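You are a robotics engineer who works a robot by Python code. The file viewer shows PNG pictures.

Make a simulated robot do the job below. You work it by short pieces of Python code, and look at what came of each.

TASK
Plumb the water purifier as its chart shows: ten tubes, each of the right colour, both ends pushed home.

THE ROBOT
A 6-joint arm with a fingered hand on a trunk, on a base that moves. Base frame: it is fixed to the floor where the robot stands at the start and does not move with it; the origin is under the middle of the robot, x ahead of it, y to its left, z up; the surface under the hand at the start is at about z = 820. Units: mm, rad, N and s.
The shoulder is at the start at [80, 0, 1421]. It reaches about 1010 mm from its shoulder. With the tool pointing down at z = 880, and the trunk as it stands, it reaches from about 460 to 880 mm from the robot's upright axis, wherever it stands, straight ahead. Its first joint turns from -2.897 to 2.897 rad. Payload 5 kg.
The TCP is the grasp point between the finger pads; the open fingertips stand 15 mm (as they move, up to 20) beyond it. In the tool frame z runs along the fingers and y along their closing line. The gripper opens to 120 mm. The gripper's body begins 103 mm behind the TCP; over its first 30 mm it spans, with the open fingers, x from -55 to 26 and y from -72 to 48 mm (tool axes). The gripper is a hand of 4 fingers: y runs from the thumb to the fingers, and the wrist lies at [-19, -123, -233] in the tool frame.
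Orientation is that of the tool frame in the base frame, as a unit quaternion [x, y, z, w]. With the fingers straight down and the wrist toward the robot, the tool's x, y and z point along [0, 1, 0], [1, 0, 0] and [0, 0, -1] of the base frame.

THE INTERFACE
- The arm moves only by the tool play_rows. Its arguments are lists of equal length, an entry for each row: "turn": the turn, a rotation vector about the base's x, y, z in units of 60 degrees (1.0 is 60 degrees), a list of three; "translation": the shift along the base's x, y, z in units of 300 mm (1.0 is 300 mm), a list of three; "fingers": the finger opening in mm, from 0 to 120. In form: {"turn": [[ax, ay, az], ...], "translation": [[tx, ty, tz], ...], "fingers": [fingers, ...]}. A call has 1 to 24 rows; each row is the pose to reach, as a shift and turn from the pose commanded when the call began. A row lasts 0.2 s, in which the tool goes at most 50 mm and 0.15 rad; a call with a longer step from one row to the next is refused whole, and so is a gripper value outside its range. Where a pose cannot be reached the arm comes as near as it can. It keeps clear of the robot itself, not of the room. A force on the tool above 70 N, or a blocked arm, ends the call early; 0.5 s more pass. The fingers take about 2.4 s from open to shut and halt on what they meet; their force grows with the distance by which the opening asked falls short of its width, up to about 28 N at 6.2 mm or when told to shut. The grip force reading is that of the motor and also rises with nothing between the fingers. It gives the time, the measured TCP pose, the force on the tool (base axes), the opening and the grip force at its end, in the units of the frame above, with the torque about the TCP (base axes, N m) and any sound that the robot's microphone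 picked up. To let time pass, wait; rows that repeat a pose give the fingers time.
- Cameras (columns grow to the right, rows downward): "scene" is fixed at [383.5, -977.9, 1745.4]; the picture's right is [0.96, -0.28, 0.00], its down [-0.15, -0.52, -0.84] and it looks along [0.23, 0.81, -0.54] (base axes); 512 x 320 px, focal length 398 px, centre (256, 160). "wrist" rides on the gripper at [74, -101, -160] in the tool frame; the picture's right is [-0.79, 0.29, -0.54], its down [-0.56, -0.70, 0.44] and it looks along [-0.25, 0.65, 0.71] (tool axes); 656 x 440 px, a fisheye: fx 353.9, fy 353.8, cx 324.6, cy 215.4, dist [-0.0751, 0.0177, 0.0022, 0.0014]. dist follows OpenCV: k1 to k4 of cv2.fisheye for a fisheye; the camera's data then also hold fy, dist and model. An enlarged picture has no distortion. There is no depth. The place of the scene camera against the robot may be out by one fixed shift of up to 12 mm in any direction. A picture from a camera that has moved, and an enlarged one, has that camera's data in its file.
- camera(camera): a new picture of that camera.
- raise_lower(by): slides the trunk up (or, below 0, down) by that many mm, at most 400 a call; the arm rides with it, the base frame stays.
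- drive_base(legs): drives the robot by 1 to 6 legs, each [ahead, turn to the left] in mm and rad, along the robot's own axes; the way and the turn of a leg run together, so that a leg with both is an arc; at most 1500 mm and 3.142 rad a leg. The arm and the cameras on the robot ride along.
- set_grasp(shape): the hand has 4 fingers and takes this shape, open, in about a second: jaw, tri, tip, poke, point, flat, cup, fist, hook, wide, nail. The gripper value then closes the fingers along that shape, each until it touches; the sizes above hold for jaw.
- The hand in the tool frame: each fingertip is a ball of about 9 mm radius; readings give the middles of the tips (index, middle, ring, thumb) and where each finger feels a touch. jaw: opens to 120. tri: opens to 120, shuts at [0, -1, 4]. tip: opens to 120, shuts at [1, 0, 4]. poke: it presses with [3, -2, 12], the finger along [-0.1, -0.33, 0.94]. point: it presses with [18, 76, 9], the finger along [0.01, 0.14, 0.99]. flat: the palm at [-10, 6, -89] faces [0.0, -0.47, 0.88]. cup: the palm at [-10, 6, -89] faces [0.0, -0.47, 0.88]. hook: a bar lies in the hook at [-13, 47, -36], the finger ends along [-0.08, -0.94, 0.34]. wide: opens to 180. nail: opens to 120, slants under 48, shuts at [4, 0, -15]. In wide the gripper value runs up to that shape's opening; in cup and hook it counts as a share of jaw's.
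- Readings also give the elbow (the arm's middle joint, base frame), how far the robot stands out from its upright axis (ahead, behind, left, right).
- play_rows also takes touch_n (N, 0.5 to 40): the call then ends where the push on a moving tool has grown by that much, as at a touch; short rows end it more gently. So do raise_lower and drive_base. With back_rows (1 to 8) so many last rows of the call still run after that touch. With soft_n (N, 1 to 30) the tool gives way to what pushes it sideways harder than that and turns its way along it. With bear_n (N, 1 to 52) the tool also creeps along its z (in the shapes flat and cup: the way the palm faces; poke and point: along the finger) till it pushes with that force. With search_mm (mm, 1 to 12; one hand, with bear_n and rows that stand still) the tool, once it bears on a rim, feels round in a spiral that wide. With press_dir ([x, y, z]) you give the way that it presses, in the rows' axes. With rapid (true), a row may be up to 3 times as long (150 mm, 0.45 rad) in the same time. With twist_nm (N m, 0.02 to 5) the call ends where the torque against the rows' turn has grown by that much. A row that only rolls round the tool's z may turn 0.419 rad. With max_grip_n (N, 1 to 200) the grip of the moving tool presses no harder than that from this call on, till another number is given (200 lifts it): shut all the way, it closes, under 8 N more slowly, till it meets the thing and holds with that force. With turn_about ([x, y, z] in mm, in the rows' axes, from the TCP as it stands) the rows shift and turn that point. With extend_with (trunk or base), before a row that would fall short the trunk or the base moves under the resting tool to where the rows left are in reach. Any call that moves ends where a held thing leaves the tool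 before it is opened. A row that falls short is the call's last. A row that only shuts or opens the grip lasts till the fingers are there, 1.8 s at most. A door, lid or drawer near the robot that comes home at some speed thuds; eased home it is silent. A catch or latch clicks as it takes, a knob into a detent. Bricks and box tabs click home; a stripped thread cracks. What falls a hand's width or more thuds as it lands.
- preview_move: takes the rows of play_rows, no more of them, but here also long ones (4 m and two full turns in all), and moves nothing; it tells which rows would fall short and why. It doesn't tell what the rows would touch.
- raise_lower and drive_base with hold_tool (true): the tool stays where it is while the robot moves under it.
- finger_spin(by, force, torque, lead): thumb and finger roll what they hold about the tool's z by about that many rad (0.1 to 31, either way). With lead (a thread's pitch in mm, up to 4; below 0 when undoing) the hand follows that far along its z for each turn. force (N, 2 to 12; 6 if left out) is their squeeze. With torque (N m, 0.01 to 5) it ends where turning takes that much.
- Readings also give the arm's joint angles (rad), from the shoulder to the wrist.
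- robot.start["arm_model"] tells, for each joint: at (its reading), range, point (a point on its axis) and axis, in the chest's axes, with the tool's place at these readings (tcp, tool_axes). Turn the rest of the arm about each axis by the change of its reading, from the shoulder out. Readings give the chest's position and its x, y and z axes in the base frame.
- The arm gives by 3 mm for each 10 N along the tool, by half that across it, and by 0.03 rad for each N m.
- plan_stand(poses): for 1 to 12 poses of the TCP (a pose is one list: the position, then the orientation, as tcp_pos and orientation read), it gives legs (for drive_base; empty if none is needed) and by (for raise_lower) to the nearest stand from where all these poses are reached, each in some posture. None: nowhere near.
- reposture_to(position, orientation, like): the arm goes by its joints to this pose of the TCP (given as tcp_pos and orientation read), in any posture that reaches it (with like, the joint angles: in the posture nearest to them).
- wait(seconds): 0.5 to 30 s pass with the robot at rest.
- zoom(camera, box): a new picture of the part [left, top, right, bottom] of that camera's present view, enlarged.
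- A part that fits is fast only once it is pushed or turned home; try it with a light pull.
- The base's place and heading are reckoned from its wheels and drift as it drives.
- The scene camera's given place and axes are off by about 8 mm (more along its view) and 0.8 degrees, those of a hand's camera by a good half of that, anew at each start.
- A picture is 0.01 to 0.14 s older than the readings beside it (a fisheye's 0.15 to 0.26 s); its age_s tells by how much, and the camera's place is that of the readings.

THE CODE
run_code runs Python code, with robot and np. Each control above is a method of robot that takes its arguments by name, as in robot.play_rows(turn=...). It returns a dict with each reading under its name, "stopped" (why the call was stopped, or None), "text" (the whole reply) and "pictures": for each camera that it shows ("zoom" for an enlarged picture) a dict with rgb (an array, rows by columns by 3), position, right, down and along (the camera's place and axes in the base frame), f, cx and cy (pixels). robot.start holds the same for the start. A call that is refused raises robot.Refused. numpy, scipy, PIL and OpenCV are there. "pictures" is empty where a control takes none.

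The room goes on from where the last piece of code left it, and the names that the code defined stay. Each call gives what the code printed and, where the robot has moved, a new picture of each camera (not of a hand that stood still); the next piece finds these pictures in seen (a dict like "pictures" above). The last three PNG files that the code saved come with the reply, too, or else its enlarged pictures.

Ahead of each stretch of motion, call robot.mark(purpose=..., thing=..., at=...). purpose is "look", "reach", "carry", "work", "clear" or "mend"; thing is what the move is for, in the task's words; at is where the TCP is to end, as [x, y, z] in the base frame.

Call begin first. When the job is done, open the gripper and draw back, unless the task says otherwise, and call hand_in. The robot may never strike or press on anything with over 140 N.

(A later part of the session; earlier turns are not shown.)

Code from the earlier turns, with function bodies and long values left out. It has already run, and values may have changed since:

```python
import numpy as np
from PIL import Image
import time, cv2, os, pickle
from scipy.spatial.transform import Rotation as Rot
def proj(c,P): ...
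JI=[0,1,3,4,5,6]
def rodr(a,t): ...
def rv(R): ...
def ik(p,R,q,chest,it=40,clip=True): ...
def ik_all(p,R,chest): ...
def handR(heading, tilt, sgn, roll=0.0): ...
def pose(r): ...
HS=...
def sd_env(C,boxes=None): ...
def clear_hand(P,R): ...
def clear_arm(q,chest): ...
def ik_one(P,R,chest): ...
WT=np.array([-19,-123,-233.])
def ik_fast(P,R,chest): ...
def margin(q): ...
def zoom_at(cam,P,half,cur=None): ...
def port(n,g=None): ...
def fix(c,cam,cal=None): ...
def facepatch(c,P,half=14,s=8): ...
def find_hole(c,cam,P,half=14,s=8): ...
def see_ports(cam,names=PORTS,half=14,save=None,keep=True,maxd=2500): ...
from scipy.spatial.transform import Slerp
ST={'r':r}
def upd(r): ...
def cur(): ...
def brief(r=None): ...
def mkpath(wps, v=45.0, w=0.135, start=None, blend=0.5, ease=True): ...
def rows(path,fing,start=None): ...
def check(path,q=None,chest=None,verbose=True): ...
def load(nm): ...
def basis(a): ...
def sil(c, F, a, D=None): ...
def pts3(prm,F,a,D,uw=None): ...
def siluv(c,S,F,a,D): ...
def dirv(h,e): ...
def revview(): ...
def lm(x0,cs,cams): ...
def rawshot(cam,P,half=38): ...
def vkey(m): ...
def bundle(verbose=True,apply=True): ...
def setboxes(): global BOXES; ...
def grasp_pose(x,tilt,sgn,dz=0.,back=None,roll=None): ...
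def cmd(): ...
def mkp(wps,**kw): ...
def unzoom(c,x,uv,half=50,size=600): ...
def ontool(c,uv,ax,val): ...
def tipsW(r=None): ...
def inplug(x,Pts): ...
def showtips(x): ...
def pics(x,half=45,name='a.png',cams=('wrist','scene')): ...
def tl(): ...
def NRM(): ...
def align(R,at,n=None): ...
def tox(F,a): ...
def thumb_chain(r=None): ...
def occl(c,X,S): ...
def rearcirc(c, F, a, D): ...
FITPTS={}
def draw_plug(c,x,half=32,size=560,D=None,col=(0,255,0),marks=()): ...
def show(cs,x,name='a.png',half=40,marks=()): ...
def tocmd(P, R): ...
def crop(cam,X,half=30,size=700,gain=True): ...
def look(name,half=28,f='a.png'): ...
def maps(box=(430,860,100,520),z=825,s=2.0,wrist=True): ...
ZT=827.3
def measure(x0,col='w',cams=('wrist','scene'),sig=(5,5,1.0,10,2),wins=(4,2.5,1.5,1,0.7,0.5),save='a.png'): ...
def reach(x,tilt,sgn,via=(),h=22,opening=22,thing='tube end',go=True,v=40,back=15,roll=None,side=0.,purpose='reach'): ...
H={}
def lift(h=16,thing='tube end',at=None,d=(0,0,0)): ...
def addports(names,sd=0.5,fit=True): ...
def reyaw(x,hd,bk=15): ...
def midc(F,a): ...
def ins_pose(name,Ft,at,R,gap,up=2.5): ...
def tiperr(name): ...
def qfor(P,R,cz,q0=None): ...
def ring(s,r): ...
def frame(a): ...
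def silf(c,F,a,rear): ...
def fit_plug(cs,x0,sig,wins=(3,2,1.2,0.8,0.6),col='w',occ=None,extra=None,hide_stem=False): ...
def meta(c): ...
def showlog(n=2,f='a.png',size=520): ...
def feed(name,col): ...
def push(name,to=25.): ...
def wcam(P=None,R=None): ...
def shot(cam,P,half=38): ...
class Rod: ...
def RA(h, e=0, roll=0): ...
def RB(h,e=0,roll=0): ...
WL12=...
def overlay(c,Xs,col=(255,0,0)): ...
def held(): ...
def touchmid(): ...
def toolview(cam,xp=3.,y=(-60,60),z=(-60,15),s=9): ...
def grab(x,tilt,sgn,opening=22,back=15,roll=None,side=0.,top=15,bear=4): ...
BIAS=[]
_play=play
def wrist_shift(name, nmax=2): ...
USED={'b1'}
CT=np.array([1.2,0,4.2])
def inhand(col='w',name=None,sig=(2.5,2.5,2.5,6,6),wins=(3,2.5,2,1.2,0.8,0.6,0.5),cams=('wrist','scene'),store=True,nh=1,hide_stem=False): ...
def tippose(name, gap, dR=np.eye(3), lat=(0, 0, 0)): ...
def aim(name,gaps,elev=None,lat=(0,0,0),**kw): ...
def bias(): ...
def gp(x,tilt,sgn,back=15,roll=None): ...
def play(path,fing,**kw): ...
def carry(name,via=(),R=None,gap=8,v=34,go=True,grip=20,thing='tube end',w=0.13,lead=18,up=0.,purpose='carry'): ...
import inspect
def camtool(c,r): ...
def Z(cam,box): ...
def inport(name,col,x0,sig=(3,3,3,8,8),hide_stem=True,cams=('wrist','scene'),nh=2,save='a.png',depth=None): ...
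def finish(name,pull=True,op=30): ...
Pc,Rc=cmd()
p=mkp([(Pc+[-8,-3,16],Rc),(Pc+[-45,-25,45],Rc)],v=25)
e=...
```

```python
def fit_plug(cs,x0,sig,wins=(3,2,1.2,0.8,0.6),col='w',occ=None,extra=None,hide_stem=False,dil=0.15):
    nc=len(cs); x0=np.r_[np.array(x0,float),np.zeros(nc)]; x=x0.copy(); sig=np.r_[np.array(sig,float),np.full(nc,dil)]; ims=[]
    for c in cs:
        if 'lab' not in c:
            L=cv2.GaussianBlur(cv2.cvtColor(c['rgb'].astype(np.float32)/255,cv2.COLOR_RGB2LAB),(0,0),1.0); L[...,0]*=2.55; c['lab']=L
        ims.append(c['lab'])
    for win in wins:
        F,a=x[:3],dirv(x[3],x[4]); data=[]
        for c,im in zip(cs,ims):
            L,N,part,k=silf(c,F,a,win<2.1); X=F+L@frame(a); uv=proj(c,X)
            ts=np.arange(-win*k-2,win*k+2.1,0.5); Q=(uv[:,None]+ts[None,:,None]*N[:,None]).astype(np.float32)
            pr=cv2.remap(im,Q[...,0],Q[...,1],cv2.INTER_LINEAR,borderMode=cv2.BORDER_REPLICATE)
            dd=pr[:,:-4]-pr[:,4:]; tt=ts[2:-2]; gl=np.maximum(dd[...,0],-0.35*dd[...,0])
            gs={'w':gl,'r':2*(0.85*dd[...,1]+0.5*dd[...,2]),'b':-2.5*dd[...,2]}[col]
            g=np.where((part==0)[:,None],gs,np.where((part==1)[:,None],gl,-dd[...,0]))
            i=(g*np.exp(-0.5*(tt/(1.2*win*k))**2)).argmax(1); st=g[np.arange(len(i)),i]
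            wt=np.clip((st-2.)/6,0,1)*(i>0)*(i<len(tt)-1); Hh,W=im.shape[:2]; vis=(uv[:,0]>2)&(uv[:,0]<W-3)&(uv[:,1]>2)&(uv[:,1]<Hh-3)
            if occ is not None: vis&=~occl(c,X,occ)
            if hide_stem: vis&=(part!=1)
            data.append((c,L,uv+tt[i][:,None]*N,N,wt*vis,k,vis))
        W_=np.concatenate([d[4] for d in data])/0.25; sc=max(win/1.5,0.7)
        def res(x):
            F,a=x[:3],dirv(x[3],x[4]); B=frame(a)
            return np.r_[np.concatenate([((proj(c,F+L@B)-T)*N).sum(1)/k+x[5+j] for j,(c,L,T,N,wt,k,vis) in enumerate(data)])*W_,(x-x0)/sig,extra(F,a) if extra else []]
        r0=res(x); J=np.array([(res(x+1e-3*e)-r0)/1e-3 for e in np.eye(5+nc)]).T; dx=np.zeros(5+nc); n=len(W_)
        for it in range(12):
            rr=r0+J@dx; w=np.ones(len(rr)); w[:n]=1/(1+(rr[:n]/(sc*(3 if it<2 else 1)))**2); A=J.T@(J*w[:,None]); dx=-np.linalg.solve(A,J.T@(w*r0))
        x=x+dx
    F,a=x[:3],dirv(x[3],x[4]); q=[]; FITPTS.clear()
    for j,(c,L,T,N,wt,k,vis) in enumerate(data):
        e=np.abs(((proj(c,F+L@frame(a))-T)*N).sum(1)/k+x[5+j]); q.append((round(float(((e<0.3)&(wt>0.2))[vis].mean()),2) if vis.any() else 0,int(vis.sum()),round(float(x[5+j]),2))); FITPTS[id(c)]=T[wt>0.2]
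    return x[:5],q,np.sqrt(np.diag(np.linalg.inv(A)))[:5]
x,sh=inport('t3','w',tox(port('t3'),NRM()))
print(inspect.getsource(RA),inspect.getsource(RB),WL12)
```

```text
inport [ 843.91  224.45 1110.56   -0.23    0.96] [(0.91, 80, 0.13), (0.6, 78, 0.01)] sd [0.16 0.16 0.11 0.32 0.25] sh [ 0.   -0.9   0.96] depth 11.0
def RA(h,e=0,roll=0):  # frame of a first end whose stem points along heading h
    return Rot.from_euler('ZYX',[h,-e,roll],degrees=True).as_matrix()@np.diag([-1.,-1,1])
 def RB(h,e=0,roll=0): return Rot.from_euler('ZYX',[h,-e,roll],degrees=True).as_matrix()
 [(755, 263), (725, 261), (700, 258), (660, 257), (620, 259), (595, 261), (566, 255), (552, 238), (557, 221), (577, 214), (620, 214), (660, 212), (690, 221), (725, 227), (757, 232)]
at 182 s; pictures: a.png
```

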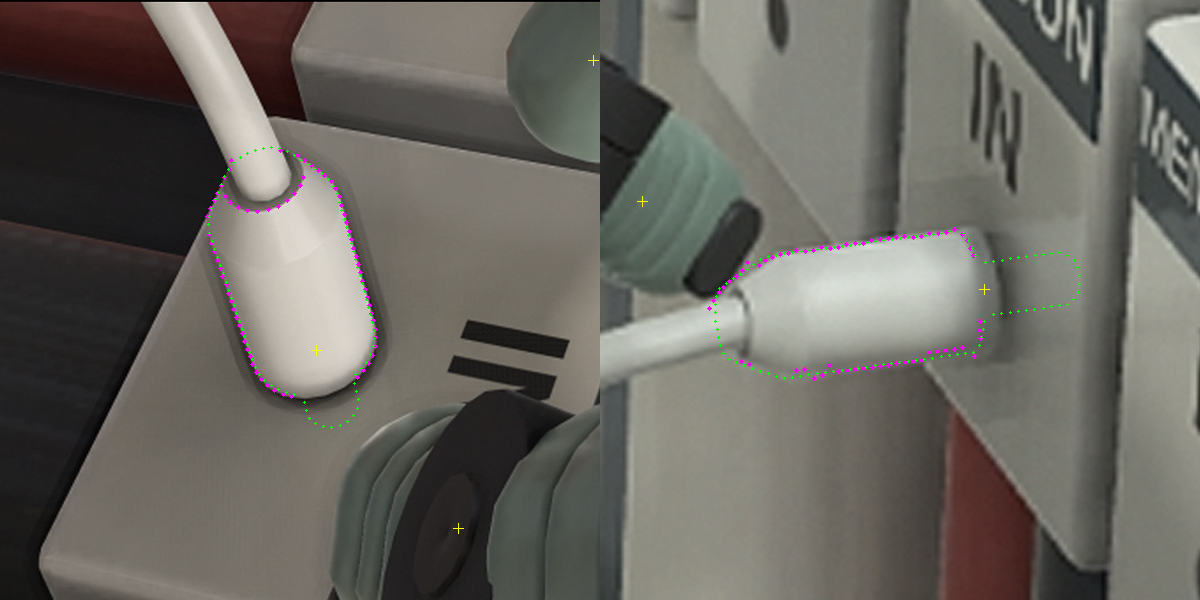

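```python
import pickle
TUBES={}
r2=Rod(WL12,EI=900.)
r2.solve(port('b1'),RA(0)); X=r2.solve(port('b1'),RA(0),end=(port('t3'),RB(0)),it=400); TUBES['T2']=X.copy()
print(X.round().astype(int).tolist())
def overlay(Xs,f='a.png',box=(170,70,340,190)):
    cs=[fix(Z('scene',box),'scene'),fix(wcam(),'wrist')]; cs[1]['rgb']=robot.camera(camera='wrist')['pictures']['wrist']['rgb']; ims=[]
    for c in cs:
        k=2 if c is cs[0] else 1; im=cv2.resize(np.ascontiguousarray(c['rgb']),None,fx=k,fy=k,interpolation=cv2.INTER_CUBIC)
        for X,col in zip(Xs,[(255,0,0),(0,255,0),(255,255,0),(0,255,255),(255,0,255)]*3):
            for u,v in proj(c,X)*k: cv2.circle(im,(int(u),int(v)),2,col,-1)
        ims.append(im)
    h=max(i.shape[0] for i in ims); Image.fromarray(np.hstack([np.pad(i,((0,h-i.shape[0]),(0,0),(0,0))) for i in ims])).save(f)
WL34=[(670,350),(629,338),(583,322),(537,316),(491,311),(469,318),(464,334),(475,353),(506,365),(568,368),(622,380),(664,392)]
r1=Rod(WL34,EI=900.); 
Xa=r1.solve(port('b0')-[8,0,0],RA(0),it=300).copy(); print('fix',Xa[[0,6,12,18,-2,-1]].round().tolist())
Xb=r1.solve(port('t1'),RA(0),it=400).copy(); print('hang',Xb[[0,3,6,9,12,15,18,21,-2,-1]].round().tolist(),tox(Xb[-1],r1.Rs[-1][:,0]))
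Xc=r1.solve(port('t1'),RA(0),end=(port('t0'),RB(0)),it=400).copy(); print('done',Xc[[0,3,6,9,12,15,18,21,-1]].round().tolist())
overlay([X,Xa,Xb,Xc])
```

```text
[[846, 379, 910], [816, 379, 910], [797, 376, 913], [780, 368, 918], [764, 358, 925], [748, 349, 933], [733, 339, 941], [718, 329, 950], [703, 320, 958], [686, 312, 965], [670, 302, 971], [658, 288, 977], [655, 270, 983], [665, 257, 993], [681, 255, 1003], [697, 254, 1015], [712, 250, 1028], [724, 244, 1042], [737, 239, 1056], [751, 237, 1070], [766, 236, 1083], [781, 232, 1095], [798, 227, 1104], [817, 225, 1110], [847, 225, 1110]]
fix [[838.0, 456.0, 910.0], [715.0, 447.0, 876.0], [619.0, 472.0, 824.0], [726.0, 497.0, 827.0], [826.0, 509.0, 826.0], [855.0, 513.0, 826.0]]
hang [[846.0, 379.0, 1110.0], [780.0, 376.0, 1095.0], [735.0, 365.0, 1056.0], [695.0, 353.0, 1013.0], [656.0, 350.0, 973.0], [686.0, 385.0, 941.0], [735.0, 408.0, 913.0], [770.0, 430.0, 870.0], [790.0, 445.0, 838.0], [805.0, 455.0, 815.0]] [805.36 454.8  815.01  34.07 -51.98]
done [[846.0, 379.0, 1110.0], [777.0, 379.0, 1102.0], [723.0, 378.0, 1076.0], [673.0, 387.0, 1044.0], [634.0, 415.0, 1017.0], [672.0, 446.0, 1043.0], [723.0, 445.0, 1076.0], [777.0, 452.0, 1101.0], [846.0, 456.0, 1110.0]]
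at 182 s; pictures: a.png
```

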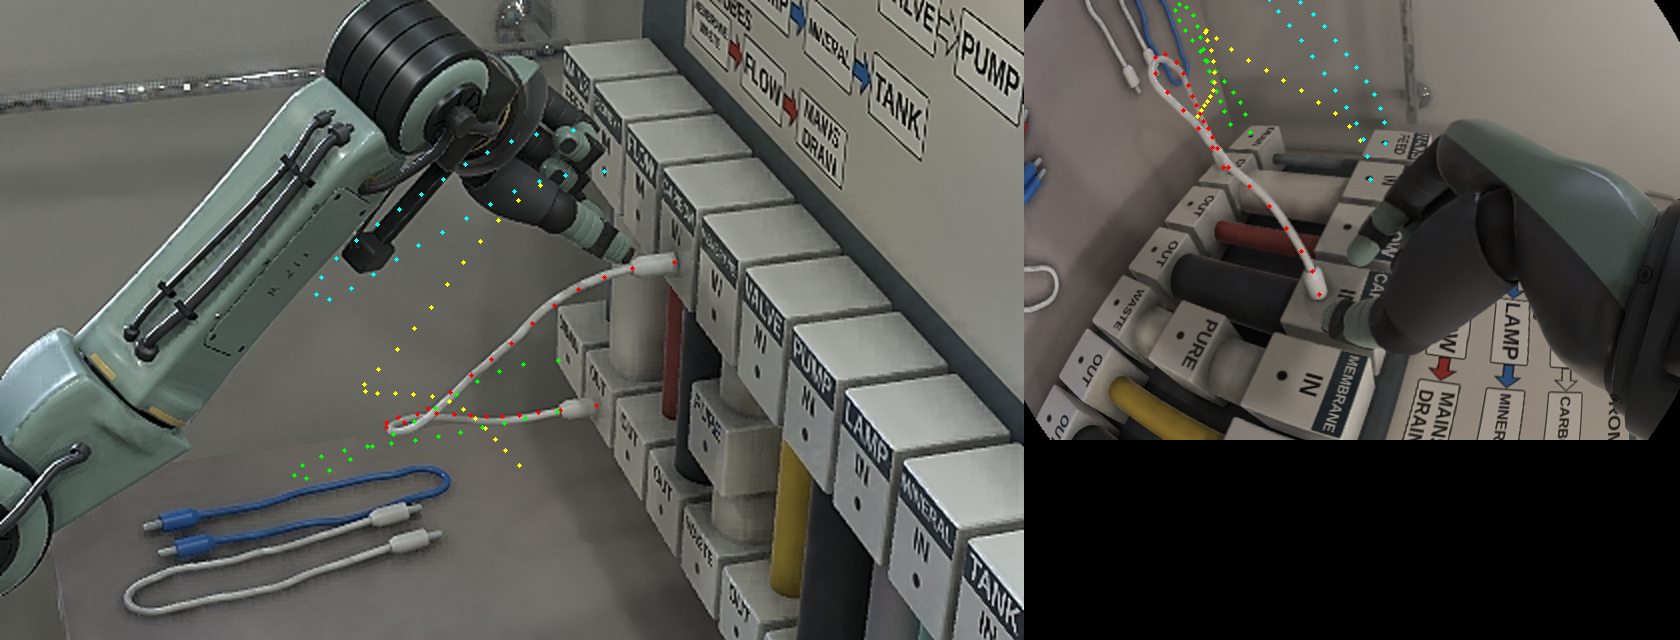

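```python
wrap=lambda a:(a+np.pi)%(2*np.pi)-np.pi
def ik_all(P,R,chest,yaw=0.):
    Rb=Rot.from_euler('z',yaw).as_matrix(); Pl=Rb.T@(np.array(P)-chest); Rl=Rb.T@R
    w=Pl+Rl@WT
    if np.linalg.norm(w-[80,0,0])>760: return []
    q1=-np.arctan2(w[1],w[0]-80)
    for q5,q7 in ((0.7,-2),(-0.7,0),(2.2,2),(-2.2,0),(0.7,1)):
        q,ok=ik(Pl,Rl,[q1,0.4,0,1.3,q5,-1,q7],[0,0,0],it=40,clip=False)
        if ok and 0<wrap(q[3])<2.7 and abs(wrap(q[0]-q1))<1:
            q=wrap(q); q2=q.copy(); q2[4]+=np.pi; q2[5]*=-1; q2[6]+=np.pi; q2=wrap(q2)
            return [q,q2] if q[5]<0 else [q2,q]
    return []
PL={'BL1':(510,393,180),'BF1':(518,100,102),'BF2':(493,92,118),'RP1':(652,189,132),'RP2':(600,142,140),'BP2':(701,180,93),'WR1':(613,-210,180),'WA1':(645,-15,-155),'RF1':(475,-180,-130)}
for n,(px,py,h) in PL.items():
  for tilt in (45,52):
    P,R=grasp_pose([px,py,ZT,h,0],tilt,-1,back=15,roll=0); out=[]
    for cz in (1250,1320,1380,1421,1460,1500):
        s=ik_all(P,R,np.array([0,0,cz])); out.append('%d:'%cz+('/'.join('%.2f'%margin(q) for q in s)+' q6 %.2f'%s[1][5] if s else '-'))
    print(n,tilt,'clr %.0f'%clear_hand(P,R)[5:].min(),' '.join(out))
```

```text
BL1 45 clr 31 1250:- 1320:- 1380:- 1421:- 1460:- 1500:-
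BL1 52 clr 28 1250:- 1320:- 1380:- 1421:- 1460:- 1500:-
BF1 45 clr 31 1250:-0.63/-0.63 q6 2.64 1320:-0.50/-0.50 q6 2.51 1380:-0.35/-0.35 q6 2.36 1421:-0.22/-0.22 q6 2.23 1460:-0.03/-0.03 q6 2.03 1500:-
BF1 52 clr 28 1250:-0.61/-0.61 q6 2.62 1320:-0.49/-0.49 q6 2.50 1380:-0.33/-0.33 q6 2.34 1421:-0.17/-0.17 q6 2.18 1460:- 1500:-
BF2 45 clr 31 1250:-0.77/-0.77 q6 2.77 1320:-0.61/-0.61 q6 2.61 1380:-0.43/-0.43 q6 2.44 1421:-0.28/-0.28 q6 2.29 1460:0.00/-0.04 q6 2.00 1500:-
BF2 52 clr 28 1250:-0.75/-0.75 q6 2.76 1320:-0.59/-0.59 q6 2.60 1380:-0.40/-0.40 q6 2.41 1421:-0.18/-0.18 q6 2.18 1460:- 1500:-
RP1 45 clr -71 1250:- 1320:- 1380:- 1421:- 1460:- 1500:-
RP1 52 clr -77 1250:- 1320:- 1380:- 1421:- 1460:- 1500:-
RP2 45 clr -23 1250:- 1320:- 1380:- 1421:- 1460:- 1500:-
RP2 52 clr -39 1250:- 1320:- 1380:- 1421:- 1460:- 1500:-
BP2 45 clr -39 1250:- 1320:- 1380:- 1421:- 1460:- 1500:-
BP2 52 clr -40 1250:- 1320:- 1380:- 1421:- 1460:- 1500:-
WR1 45 clr 11 1250:-0.00/-0.00 q6 2.01 1320:- 1380:- 1421:- 1460:- 1500:-
WR1 52 clr -10 1250:- 1320:- 1380:- 1421:- 1460:- 1500:-
WA1 45 clr 31 1250:-0.05/-0.05 q6 2.06 1320:- 1380:- 1421:- 1460:- 1500:-
WA1 52 clr 20 1250:- 1320:- 1380:- 1421:- 1460:- 1500:-
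RF1 45 clr 31 1250:0.16/-0.12 q6 1.85 1320:0.27/0.06 q6 1.74 1380:0.36/0.20 q6 1.65 1421:0.43/0.30 q6 1.58 1460:0.49/0.40 q6 1.51 1500:0.56/0.50 q6 1.44
RF1 52 clr 28 1250:0.16/-0.14 q6 1.84 1320:0.25/0.04 q6 1.76 1380:0.33/0.20 q6 1.67 1421:0.39/0.30 q6 1.61 1460:0.45/0.41 q6 1.56 1500:0.52/0.52 q6 1.49
at 182 s; pictures: none, as the robot has not moved
```

```python
P,R=cur()
HS2=np.vstack([HS[:16],[[1,22,4,9],[0,-22,4,9],[76,-107,-166,19],[58,-110,-182,11],[42,-113,-197,11],[26,-116,-212,11]]])
c=fix(Z('scene',[200,70,300,150]),'scene'); im=cv2.resize(np.ascontiguousarray(c['rgb']),None,fx=2.5,fy=2.5,interpolation=cv2.INTER_CUBIC)
im=np.clip(im*1.5,0,255).astype(np.uint8)
for h in HS2:
    X=P+R@h[:3]; u,v=proj(c,X)[0]*2.5; cv2.circle(im,(int(u),int(v)),int(2.5*c['f']*h[3]/np.linalg.norm(X-c['position'])),(255,255,0),1)
Image.fromarray(im).save('a.png')
```

```text
at 182 s; pictures: a.png
```

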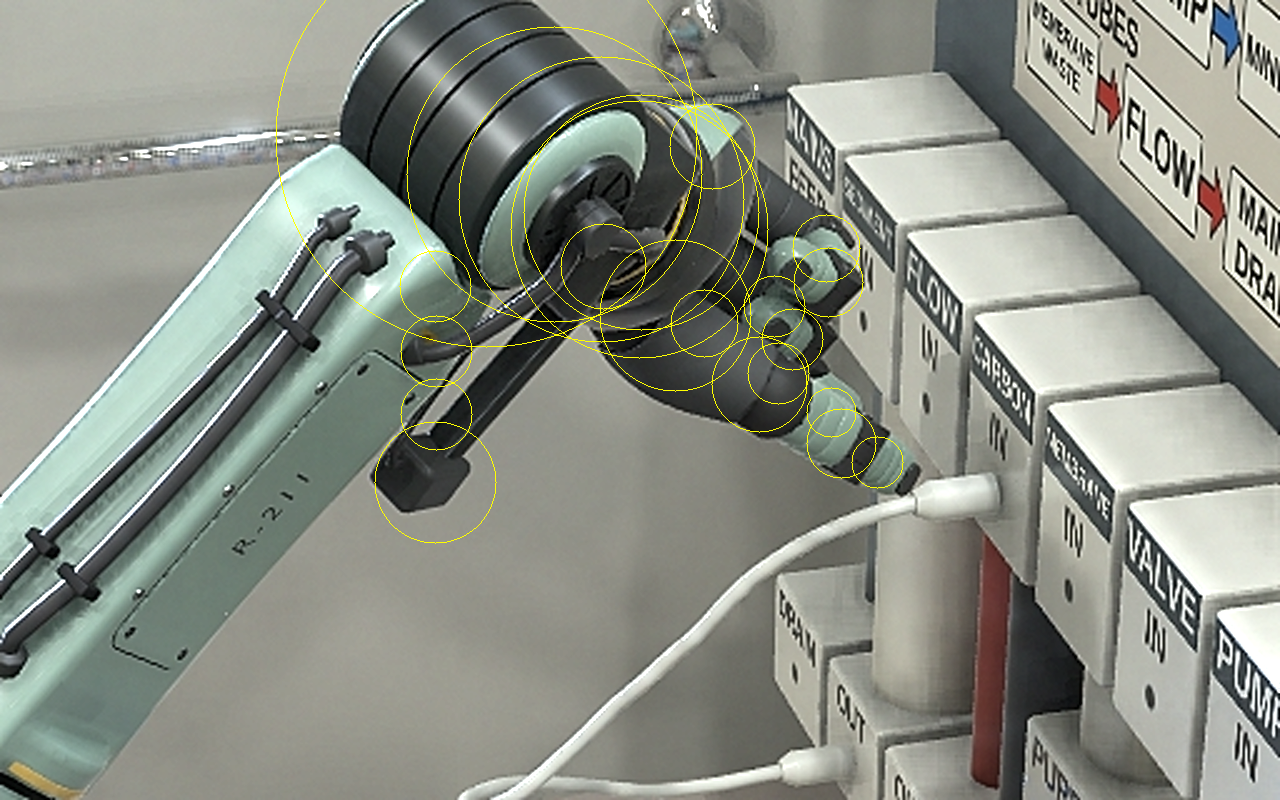

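```python
HS2=np.vstack([HS[:16],[[1,20,4,9],[0,-20,4,9],[78,-108,-168,19],[58,-100,-166,9],[42,-92,-165,9],[26,-84,-163,9]]])
def dense(X,step=6):
    S=np.r_[0,np.cumsum(np.linalg.norm(np.diff(X,axis=0),axis=1))]; s=np.arange(0,S[-1],step); return np.array([np.interp(s,S,X[:,j]) for j in range(3)]).T
def tdist(P,R,X,S=None):
    S=HS2 if S is None else S; C=S[:,:3]@R.T+P
    d=np.linalg.norm(C[:,None]-X[None],axis=2)-S[:,3:4]-3.2; i,j=np.unravel_index(d.argmin(),d.shape); return d[i,j],i,X[j]
def tcheck(path,T=None):
    T=T or TUBES; out=[]; b=bias()
    for n,X in T.items():
        Xd=dense(X); best=(999,); prev=cmd()
        for k,(P,R) in enumerate(path):
            for s in (0.5,1):
                d,i,Q=tdist(prev[0]+(P-prev[0])*s+b,R,Xd)
                if d<best[0]: best=(d,k,i,Q)
            prev=(P,R)
        if best[0]<40: out.append('%s %.0f (row %d, ball %d, %s)'%(n,best[0],best[1],best[2],best[3].round()))
    print('  tubes:',out or 'clear')
x3=measure([703,348,ZT,8,0],'w',cams=('scene','wrist'))
Pg,Rg=gp(x3,52,-1,15); Pc,Rc=cmd(); print(bias(),Pg)
via=[(np.array([640,215,1100.]),handR(3,46,-1)),(np.array([600,300,930.]),Rg)]
p=mkp(via+[(Pg+[-14,0,34],Rg),(Pg+[0,0,15],Rg,0.45)],v=42); check(p); tcheck(p)
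```

```text
plug [698.28 350.35 829.05  10.53  -0.04] [(0.86, 103, -0.02), (1.0, 101, 0.07)] sd [0.07 0.09 0.1  0.33 0.34]
[ -0.33   0.58 -14.41] [680.83 346.87 846.61]
rows 14 bad [] margin 0.46 jump 0.16 |q6|min 0.76 hand 39 (13, 0) arm 141 qend [-0.39  0.29  1.32  0.76 -0.76 -2.  ]
  tubes: ['T2 27 (row 6, ball 16, [655. 271. 983.])']
at 182 s; pictures: a.png
```

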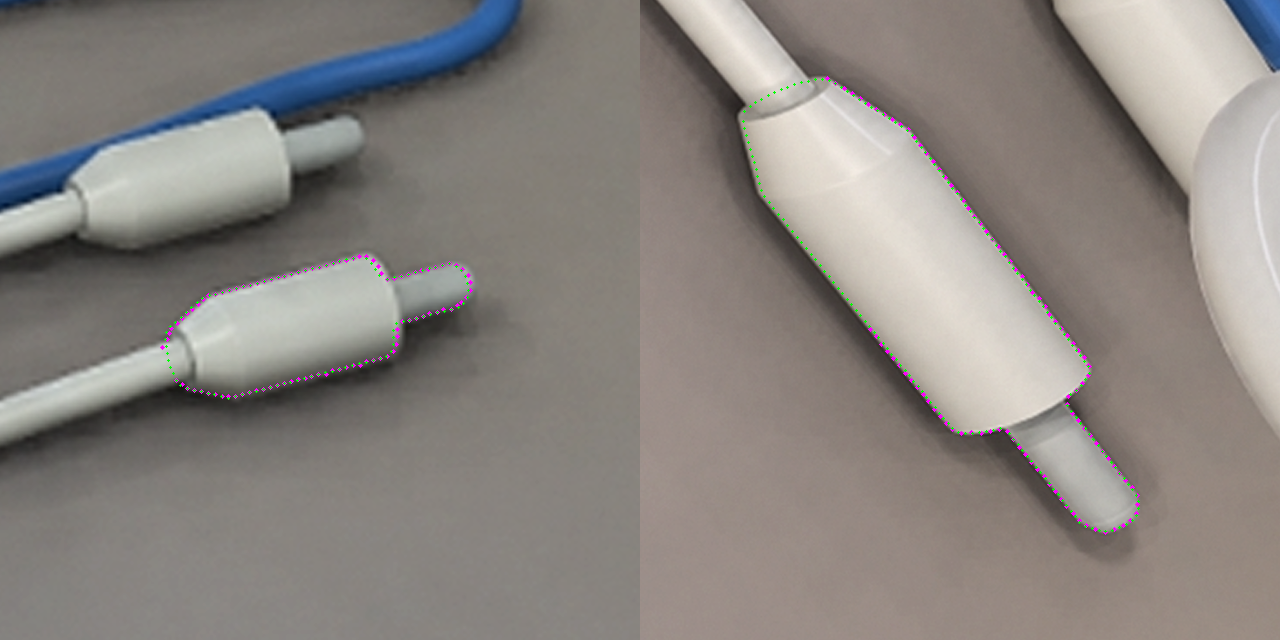

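```python
robot.mark(purpose='reach',thing='white tube end for SEDIMENT IN',at=[681,347,834])
play(p+p[-1:],22,max_grip_n=5); brief()
x3=measure(x3,'w'); showtips(x3); print(bias())
```

```text
t 185.3 stop None tcp [680.3, 344.8, 846.3] F [-0.1, -1.3, -0.7] T [0.0, 0.02, 0.02] gap 21.5 grip 0.1 q [-0.4   0.29  1.29  0.76 -0.75 -2.  ] chest 1421.1
    fingertips: [[1.2, 20.4, 4.5], [-11.1, -3.4, -55.8], [-33.0, -8.3, -64.8], [0.1, -21.2, 3.5]]
    joints allow a turn about the tool's z of: [0.698, -2.094]
plug [700.3  353.73 826.1   15.15   2.5 ] [(0.32, 78, -0.04), (0.66, 38, -0.06)] sd [0.2  0.34 0.21 0.42 0.34]
  tips (fwd,left,up) [-16.47  16.79  17.63 -19.97 -24.68  18.33] touch [None, None]
[ -0.47  -0.17 -14.79]
at 185 s; pictures: scene, wrist, a.png
```

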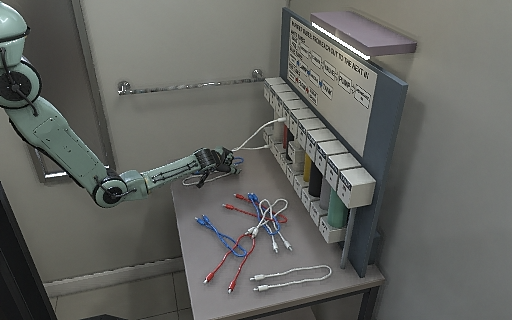

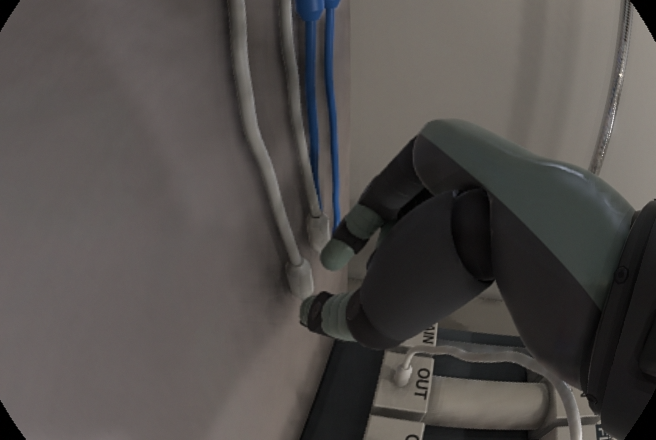

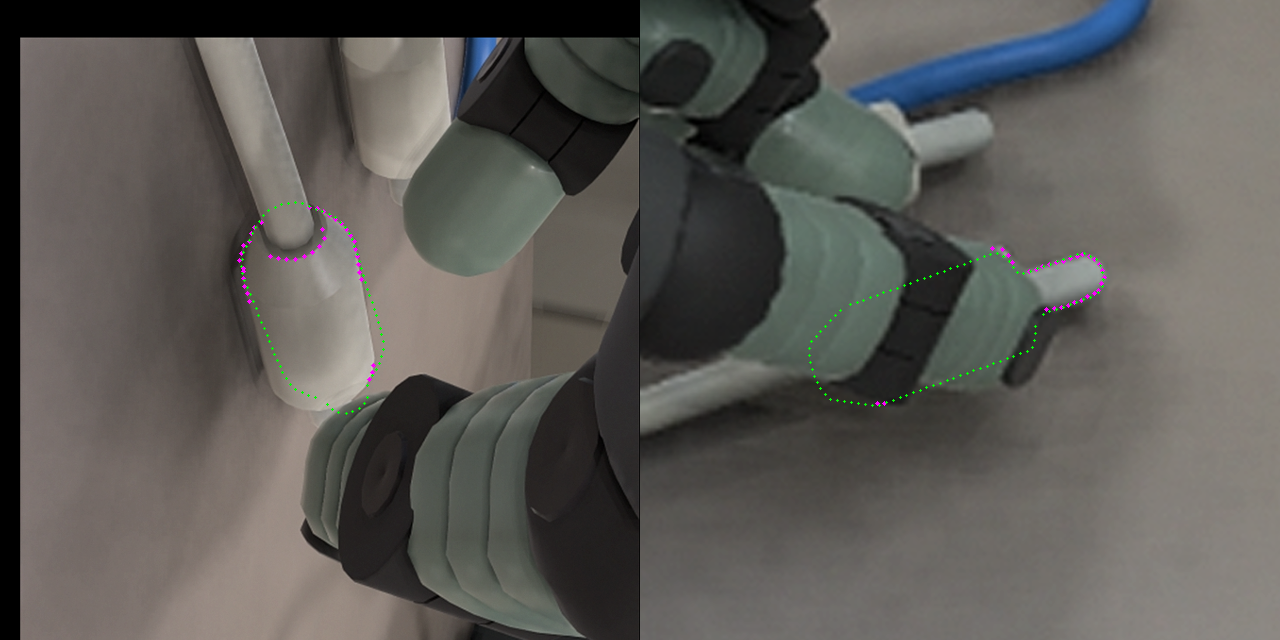

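```python
x3=np.array([698.7,351.5,ZT,10.5,0])
ok=grab(x3,52,-1,22,back=15,top=11); brief()
if ok:
    lift(14,'white tube end to the DRAIN port as a rest',d=(3,3,0)); brief()
    inhand('w'); showlog(1)
```

```text
down stopped in row 7: [680.7, 348.4, 832.3] [0.7, 0.9, 1.0]
  tips (fwd,left,up) [-15.47  20.7    1.65 -14.72 -20.04   2.83] touch [None, array([ -8.61, -24.72,  -8.78])]
  tips (fwd,left,up) [-15.95  17.51   1.82 -16.62 -13.86   4.09] touch [array([-12.2 ,  15.25,  -3.16]), array([-15.35,  -4.81,   2.42])]
   idx [2.0, 16.3, 4.9] thb [0.0, -15.0, 2.4] touch [3.5, 13.9, 10.9] [0.7, -6.0, 4.6] gap 9.5 grip 4.5
pinch [-15.53   0.68   2.83]
t 188.5 stop None tcp [680.3, 349.2, 833.3] F [-0.7, 1.3, 4.3] T [0.1, -0.01, -0.01] gap 9.5 grip 4.5 q [-0.4   0.3   1.23  0.8  -0.71 -2.06] chest 1420.8
    mean force: [-0.91, 0.66, 4.46]
    fingertips: [[2.0, 16.3, 4.9], [-11.4, -3.4, -59.6], [-32.6, -7.7, -69.2], [0.0, -15.0, 2.4]]
    touch: [[3.5, 13.9, 10.9], -, -, [0.7, -6.0, 4.6]]
    joints allow a turn about the tool's z of: [0.698, -2.269]
   idx [2.1, 15.5, 4.9] thb [0.0, -15.0, 2.4] touch [3.0, 7.2, 5.9] [0.9, -6.1, 4.7] gap 8.5 grip 4.6
t 189.6 stop None tcp [683.5, 352.4, 846.1] F [0.7, 0.8, -0.4] T [0.0, -0.03, -0.02] gap 8.5 grip 4.6 q [-0.4   0.31  1.25  0.76 -0.73 -2.01] chest 1420.8
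    fingertips: [[2.1, 15.5, 4.9], [-11.4, -3.3, -67.8], [-32.6, -6.2, -75.8], [0.0, -15.0, 2.4]]
    touch: [[3.0, 7.2, 5.9], -, -, [0.9, -6.1, 4.7]]
    joints allow a turn about the tool's z of: [0.698, -2.094]
held [702.72 356.03 839.84   6.36   1.55] [(0.45, 49, 0.11), (0.88, 48, -0.17)] sh [0. 0. 0.] moved [ 0.99  0.69  0.38 -4.15  1.98] pinch 16.9 behind, 3.2 above axis, tilt 49
at 190 s; pictures: scene, wrist, a.png
```

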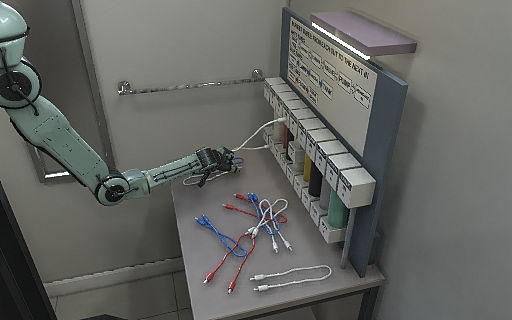

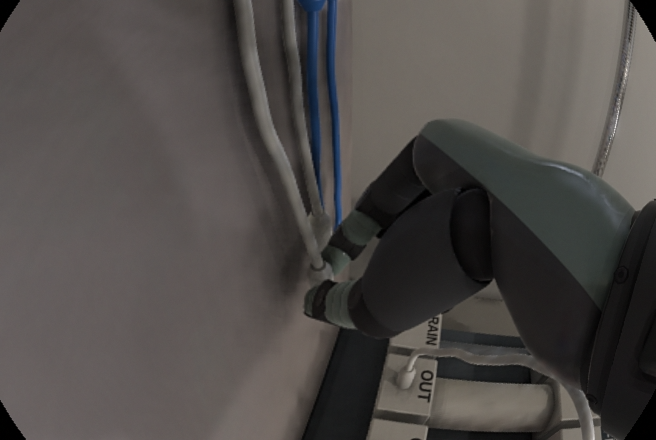

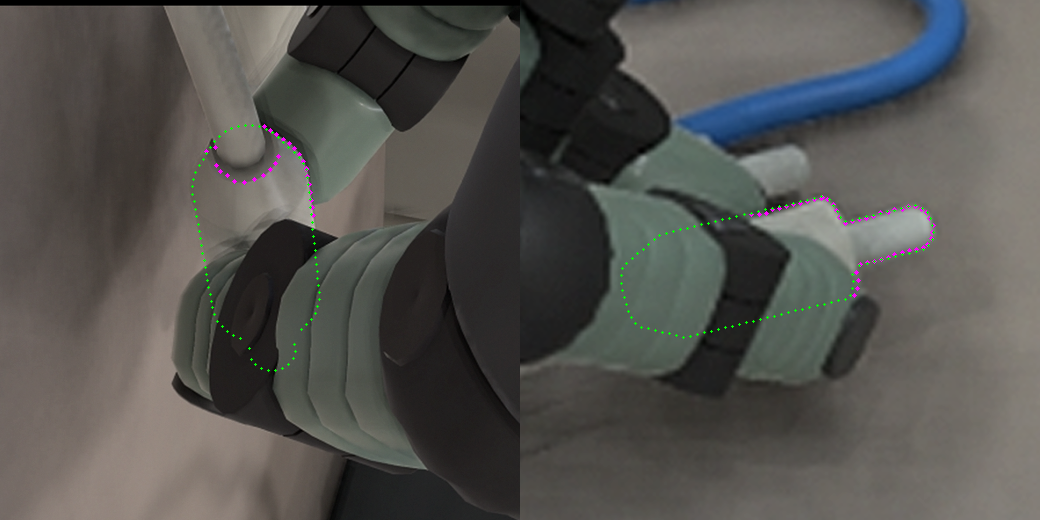

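```python
def carry(name,via=(),R=None,gap=8,v=20,go=True,grip=20,thing='tube end',w=0.06,lead=14,up=-2.,purpose='carry',minclear=-99):
    Pi,Ri=ins_pose(name,H['Ft'],H['at'],R if R is not None else cur()[1],gap,up=up); dR=H.get('dR',np.eye(3)); Pi=Pi-bias(); Ri=dR.T@Ri
    via=[(np.array(a[0],float),a[1] if isinstance(a[1],np.ndarray) else Slerp([0,1],Rot.from_matrix([cmd()[1],Ri]))(a[1]).as_matrix())+tuple(a[2:]) for a in via]
    p=mkp(list(via)+[(Pi-NRM()*lead,Ri),(Pi,Ri,0.5)],v=v,w=w); ck=check(p); tcheck(p)
    if go and ck['ok']:
        robot.mark(purpose=purpose,thing=thing,at=(Pi+bias()).round().tolist())
        r=play(p+p[-1:]*2,0,max_grip_n=grip); print(' carried',r['time'],r['stopped'],tiperr(name)); tl(); return not r['stopped'] and held()
    return False
carry('b0',via=[((705,410,885),0.4),((760,452,912),0.9)],go=False)
```

```text
rows 13 bad [] margin 0.58 jump 0.10 |q6|min 0.54 hand 27 (0, 0) arm 133 qend [-0.5   0.82  0.61  0.67 -0.54 -1.85]
  tubes: ['T2 17 (row 2, ball 13, [656. 276. 981.])']
at 190 s; pictures: none, as the robot has not moved
```

```python
def seat(name,col,depth=6.,hide=False):
    # from 8 mm before the mouth: line up by the pictures and feed in a few mm
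    inhand(col,name)
    aim(name,(6,4.5,3,3),elev=-2,lat=(0,0,.3)); 
    if not held(): print('LOST'); return False
    inhand(col,name); e=tiperr(name)
    gs=[1,-.5,-2,-3.5,-5]+[-(depth+1.5)]*3
    r=aim(name,gs,lat=(0,0,.3)); e=tiperr(name); F=r.get('mean force'); print(' fed',e,'F',F); tl()
    return held()
if carry('b0',via=[((705,410,885),0.4),((760,452,912),0.9)],thing='white tube end to the DRAIN port as a rest'):
    seat('b0','w'); showlog(2)
look('b0',f='b.png')
```

```text
rows 13 bad [] margin 0.58 jump 0.10 |q6|min 0.54 hand 27 (0, 0) arm 133 qend [-0.5   0.82  0.61  0.67 -0.54 -1.85]
  tubes: ['T2 17 (row 2, ball 13, [656. 276. 981.])']
 carried 192.7 None [-7.89 -1.12 -1.24]
   idx [2.2, 13.7, 5.4] thb [0.8, -14.6, 4.5] touch [2.2, 8.0, 6.3] [2.3, -5.8, 5.4] gap 8.6 grip 9.0
held [823.87 455.13 910.63  -3.36   7.08] [(0.72, 53, 0.22), (0.7, 44, -0.09)] sh [-0.03  0.53  0.74] moved [-0.24 -0.43  0.62 -3.59  8.67] pinch 16.0 behind, 5.0 above axis, tilt 40 ('tip-port', array([-8.28, -1.87,  2.2 ]))
held [829.16 452.7  912.59  -6.07   4.35] [(0.62, 48, 0.21), (0.46, 50, -0.08)] sh [1.15 2.22 0.75] moved [ 0.39 -2.    1.5  -5.12  4.61] pinch 16.1 behind, 4.8 above axis, tilt 35 ('tip-port', array([-2.97, -4.96,  3.5 ]))
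 fed [-4.12 -6.88  2.85] F None
   idx [1.7, 15.2, 5.1] thb [1.1, -13.7, 3.4] touch [3.0, 8.3, 5.5] [1.8, -5.9, 4.6] gap 8.0 grip 9.6
at 195 s; pictures: scene, wrist, a.png, b.png
```

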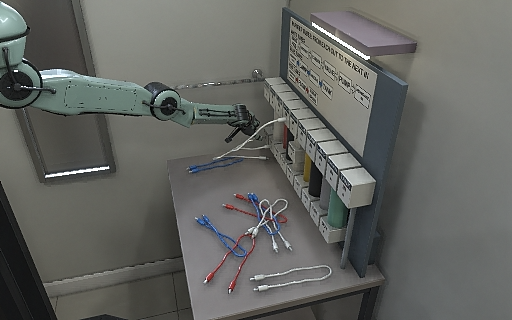

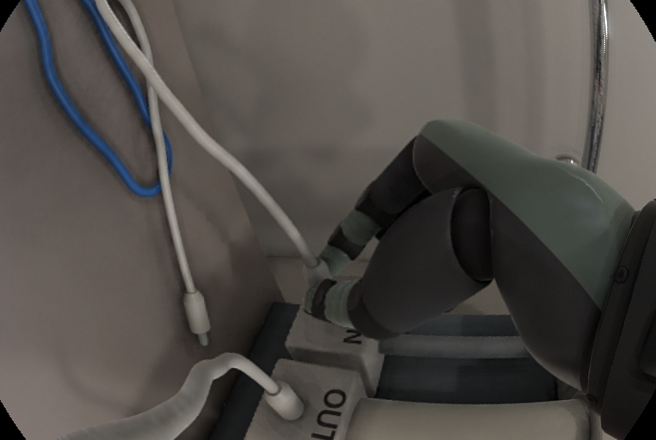

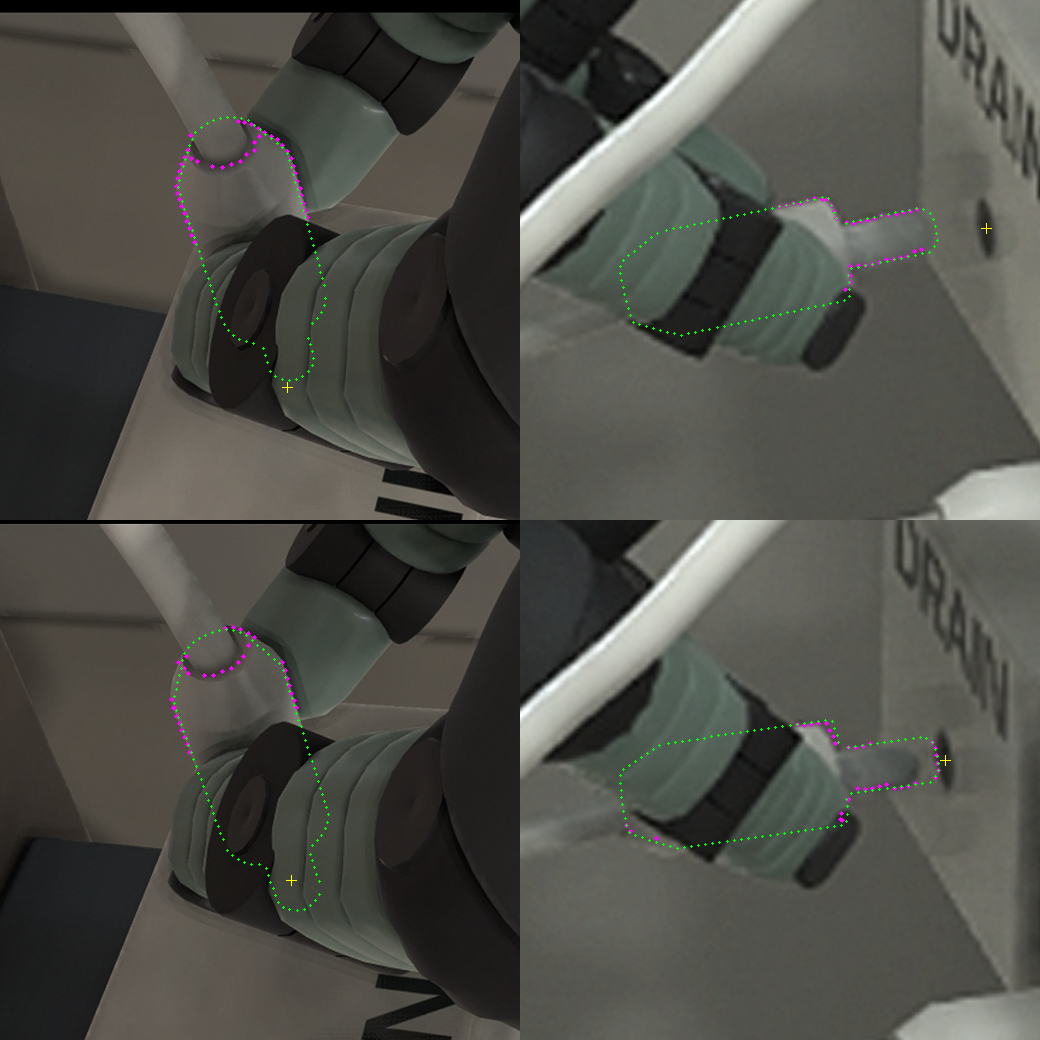

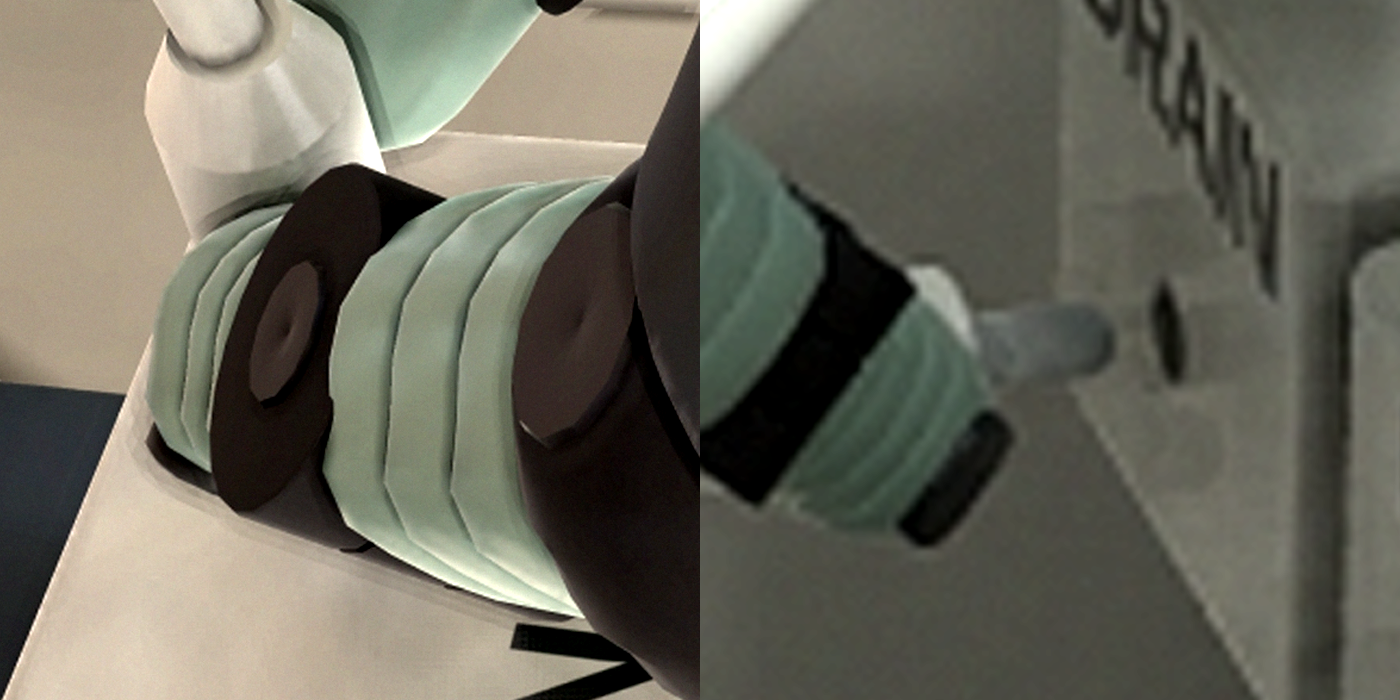

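```python
brief(); inhand('w','b0'); showlog(1); print(cmd()[0],cur()[0])
```

```text
t 194.6 stop None tcp [809.8, 450.9, 919.5] F [0.1, 0.8, -0.5] T [0.01, -0.04, 0.01] gap 8.0 grip 9.6 q [-0.47  1.05  0.19  0.9  -0.55 -2.07] chest 1421.1
    fingertips: [[1.7, 15.2, 5.1], [-10.8, -1.5, -69.5], [-32.2, -5.6, -77.7], [1.1, -13.7, 3.4]]
    touch: [[3.0, 8.3, 5.5], -, -, [1.8, -5.9, 4.6]]
    out of reach, approached as far as the arm can: row 1 (row 1: the arm is stretched; short by 7.0 mm and 0.0 rad)
    joints allow a turn about the tool's z of: [0.0, 0.0]
held [832.47 457.77 908.78   5.84  -1.7 ] [(0.84, 51, 0.08), (0.36, 44, -0.2)] sh [ 7.57  4.06 -2.07] moved [-3.1   2.94 -1.09 11.91 -6.06] pinch 13.6 behind, 4.3 above axis, tilt 42 ('tip-port', array([ 0.38,  2.98, -1.77]))
[821.77 459.24 919.26] [809.8 450.9 919.5]
at 195 s; pictures: a.png
```

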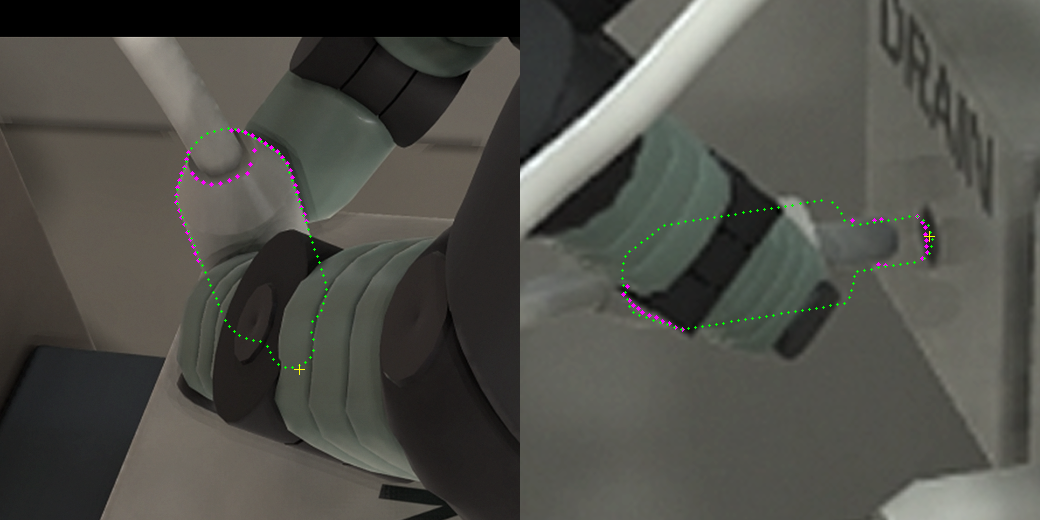

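```python
def rezero():
    BIAS.clear(); ST['cmd']=cur(); H['dR']=np.eye(3); H['b']=np.zeros(3)
def play(path,fing,**kw):
    r=_play(path,fing,**kw)
    if 'out of reach' in r['text']: print('  FELL SHORT:',[l for l in r['text'].split('\n') if 'out of reach' in l]); rezero(); r['stopped']=r['stopped'] or 'short'
    elif r['stopped'] or 'bear_n' in kw or 'soft_n' in kw: BIAS.clear()
    elif np.linalg.norm(r['wrist_force'])<2.2: BIAS.append(cur()[0]-cmd()[0]); del BIAS[:-3]
    return r
def trunk(by,hold=True):
    r=upd(robot.raise_lower(by=by,hold_tool=hold)); rezero(); brief(); return r
rezero(); H['Ft'],H['at']=np.array(H['Ft']),np.array(H['at'])
for n in ('t0','t1'):
    for cz in (1330,1421):
        Rt=handR(0,52,-1); print(n,cz,[ (round(margin(q),2),q[JI]) for q in ik_all(port(n)-[18,0,-3],Rt,np.array([0,0,cz]))][:1])
robot.mark(purpose='mend',thing='gain reach for the white tube end',at=[804,449,919])
Pc,Rc=cmd(); play([(Pc+[-6,-2,0],Rc)],0)
trunk(-85)
P,R=cur(); a0=dirv(-4,6); H['at']=R.T@a0; H['Ft']=CT+16*H['at']+R.T@np.array([0,0,-4.5])
inhand('w','b0'); showlog(1)
```

```text
t0 1330 [(np.float64(0.92), array([-0.52,  0.96,  1.16,  0.23, -1.09, -1.36]))]
t0 1421 [(np.float64(1.04), array([-0.52,  0.86,  1.07,  0.26, -0.91, -1.41]))]
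t1 1330 [(np.float64(0.8), array([-0.42,  0.87,  1.35,  0.32, -1.21, -1.42]))]
t1 1421 [(np.float64(0.97), array([-0.42,  0.76,  1.27,  0.35, -1.03, -1.49]))]
t 197.9 stop None tcp [802.7, 448.2, 921.3] F [0.5, -0.2, -0.2] T [0.02, -0.01, 0.01] gap 8.1 grip 8.7 q [-0.47  0.86  0.84  0.55 -0.9  -1.61] chest 1338.6
    fingertips: [[2.0, 14.7, 4.6], [-10.8, -1.5, -69.5], [-32.2, -5.6, -77.7], [0.3, -13.0, 3.9]]
    touch: [[2.6, 8.3, 6.9], -, -, [2.2, -6.6, 4.8]]
held [819.72 450.51 913.11   3.72   2.22] [(0.73, 49, 0.2), (0.65, 46, -0.17)] sh [0. 0. 0.] moved [-0.64  3.07 -1.39  7.72 -3.78] pinch 15.2 behind, 4.8 above axis, tilt 38 ('tip-port', array([-12.34,  -4.79,   3.51]))
at 198 s; pictures: scene, wrist, a.png
```

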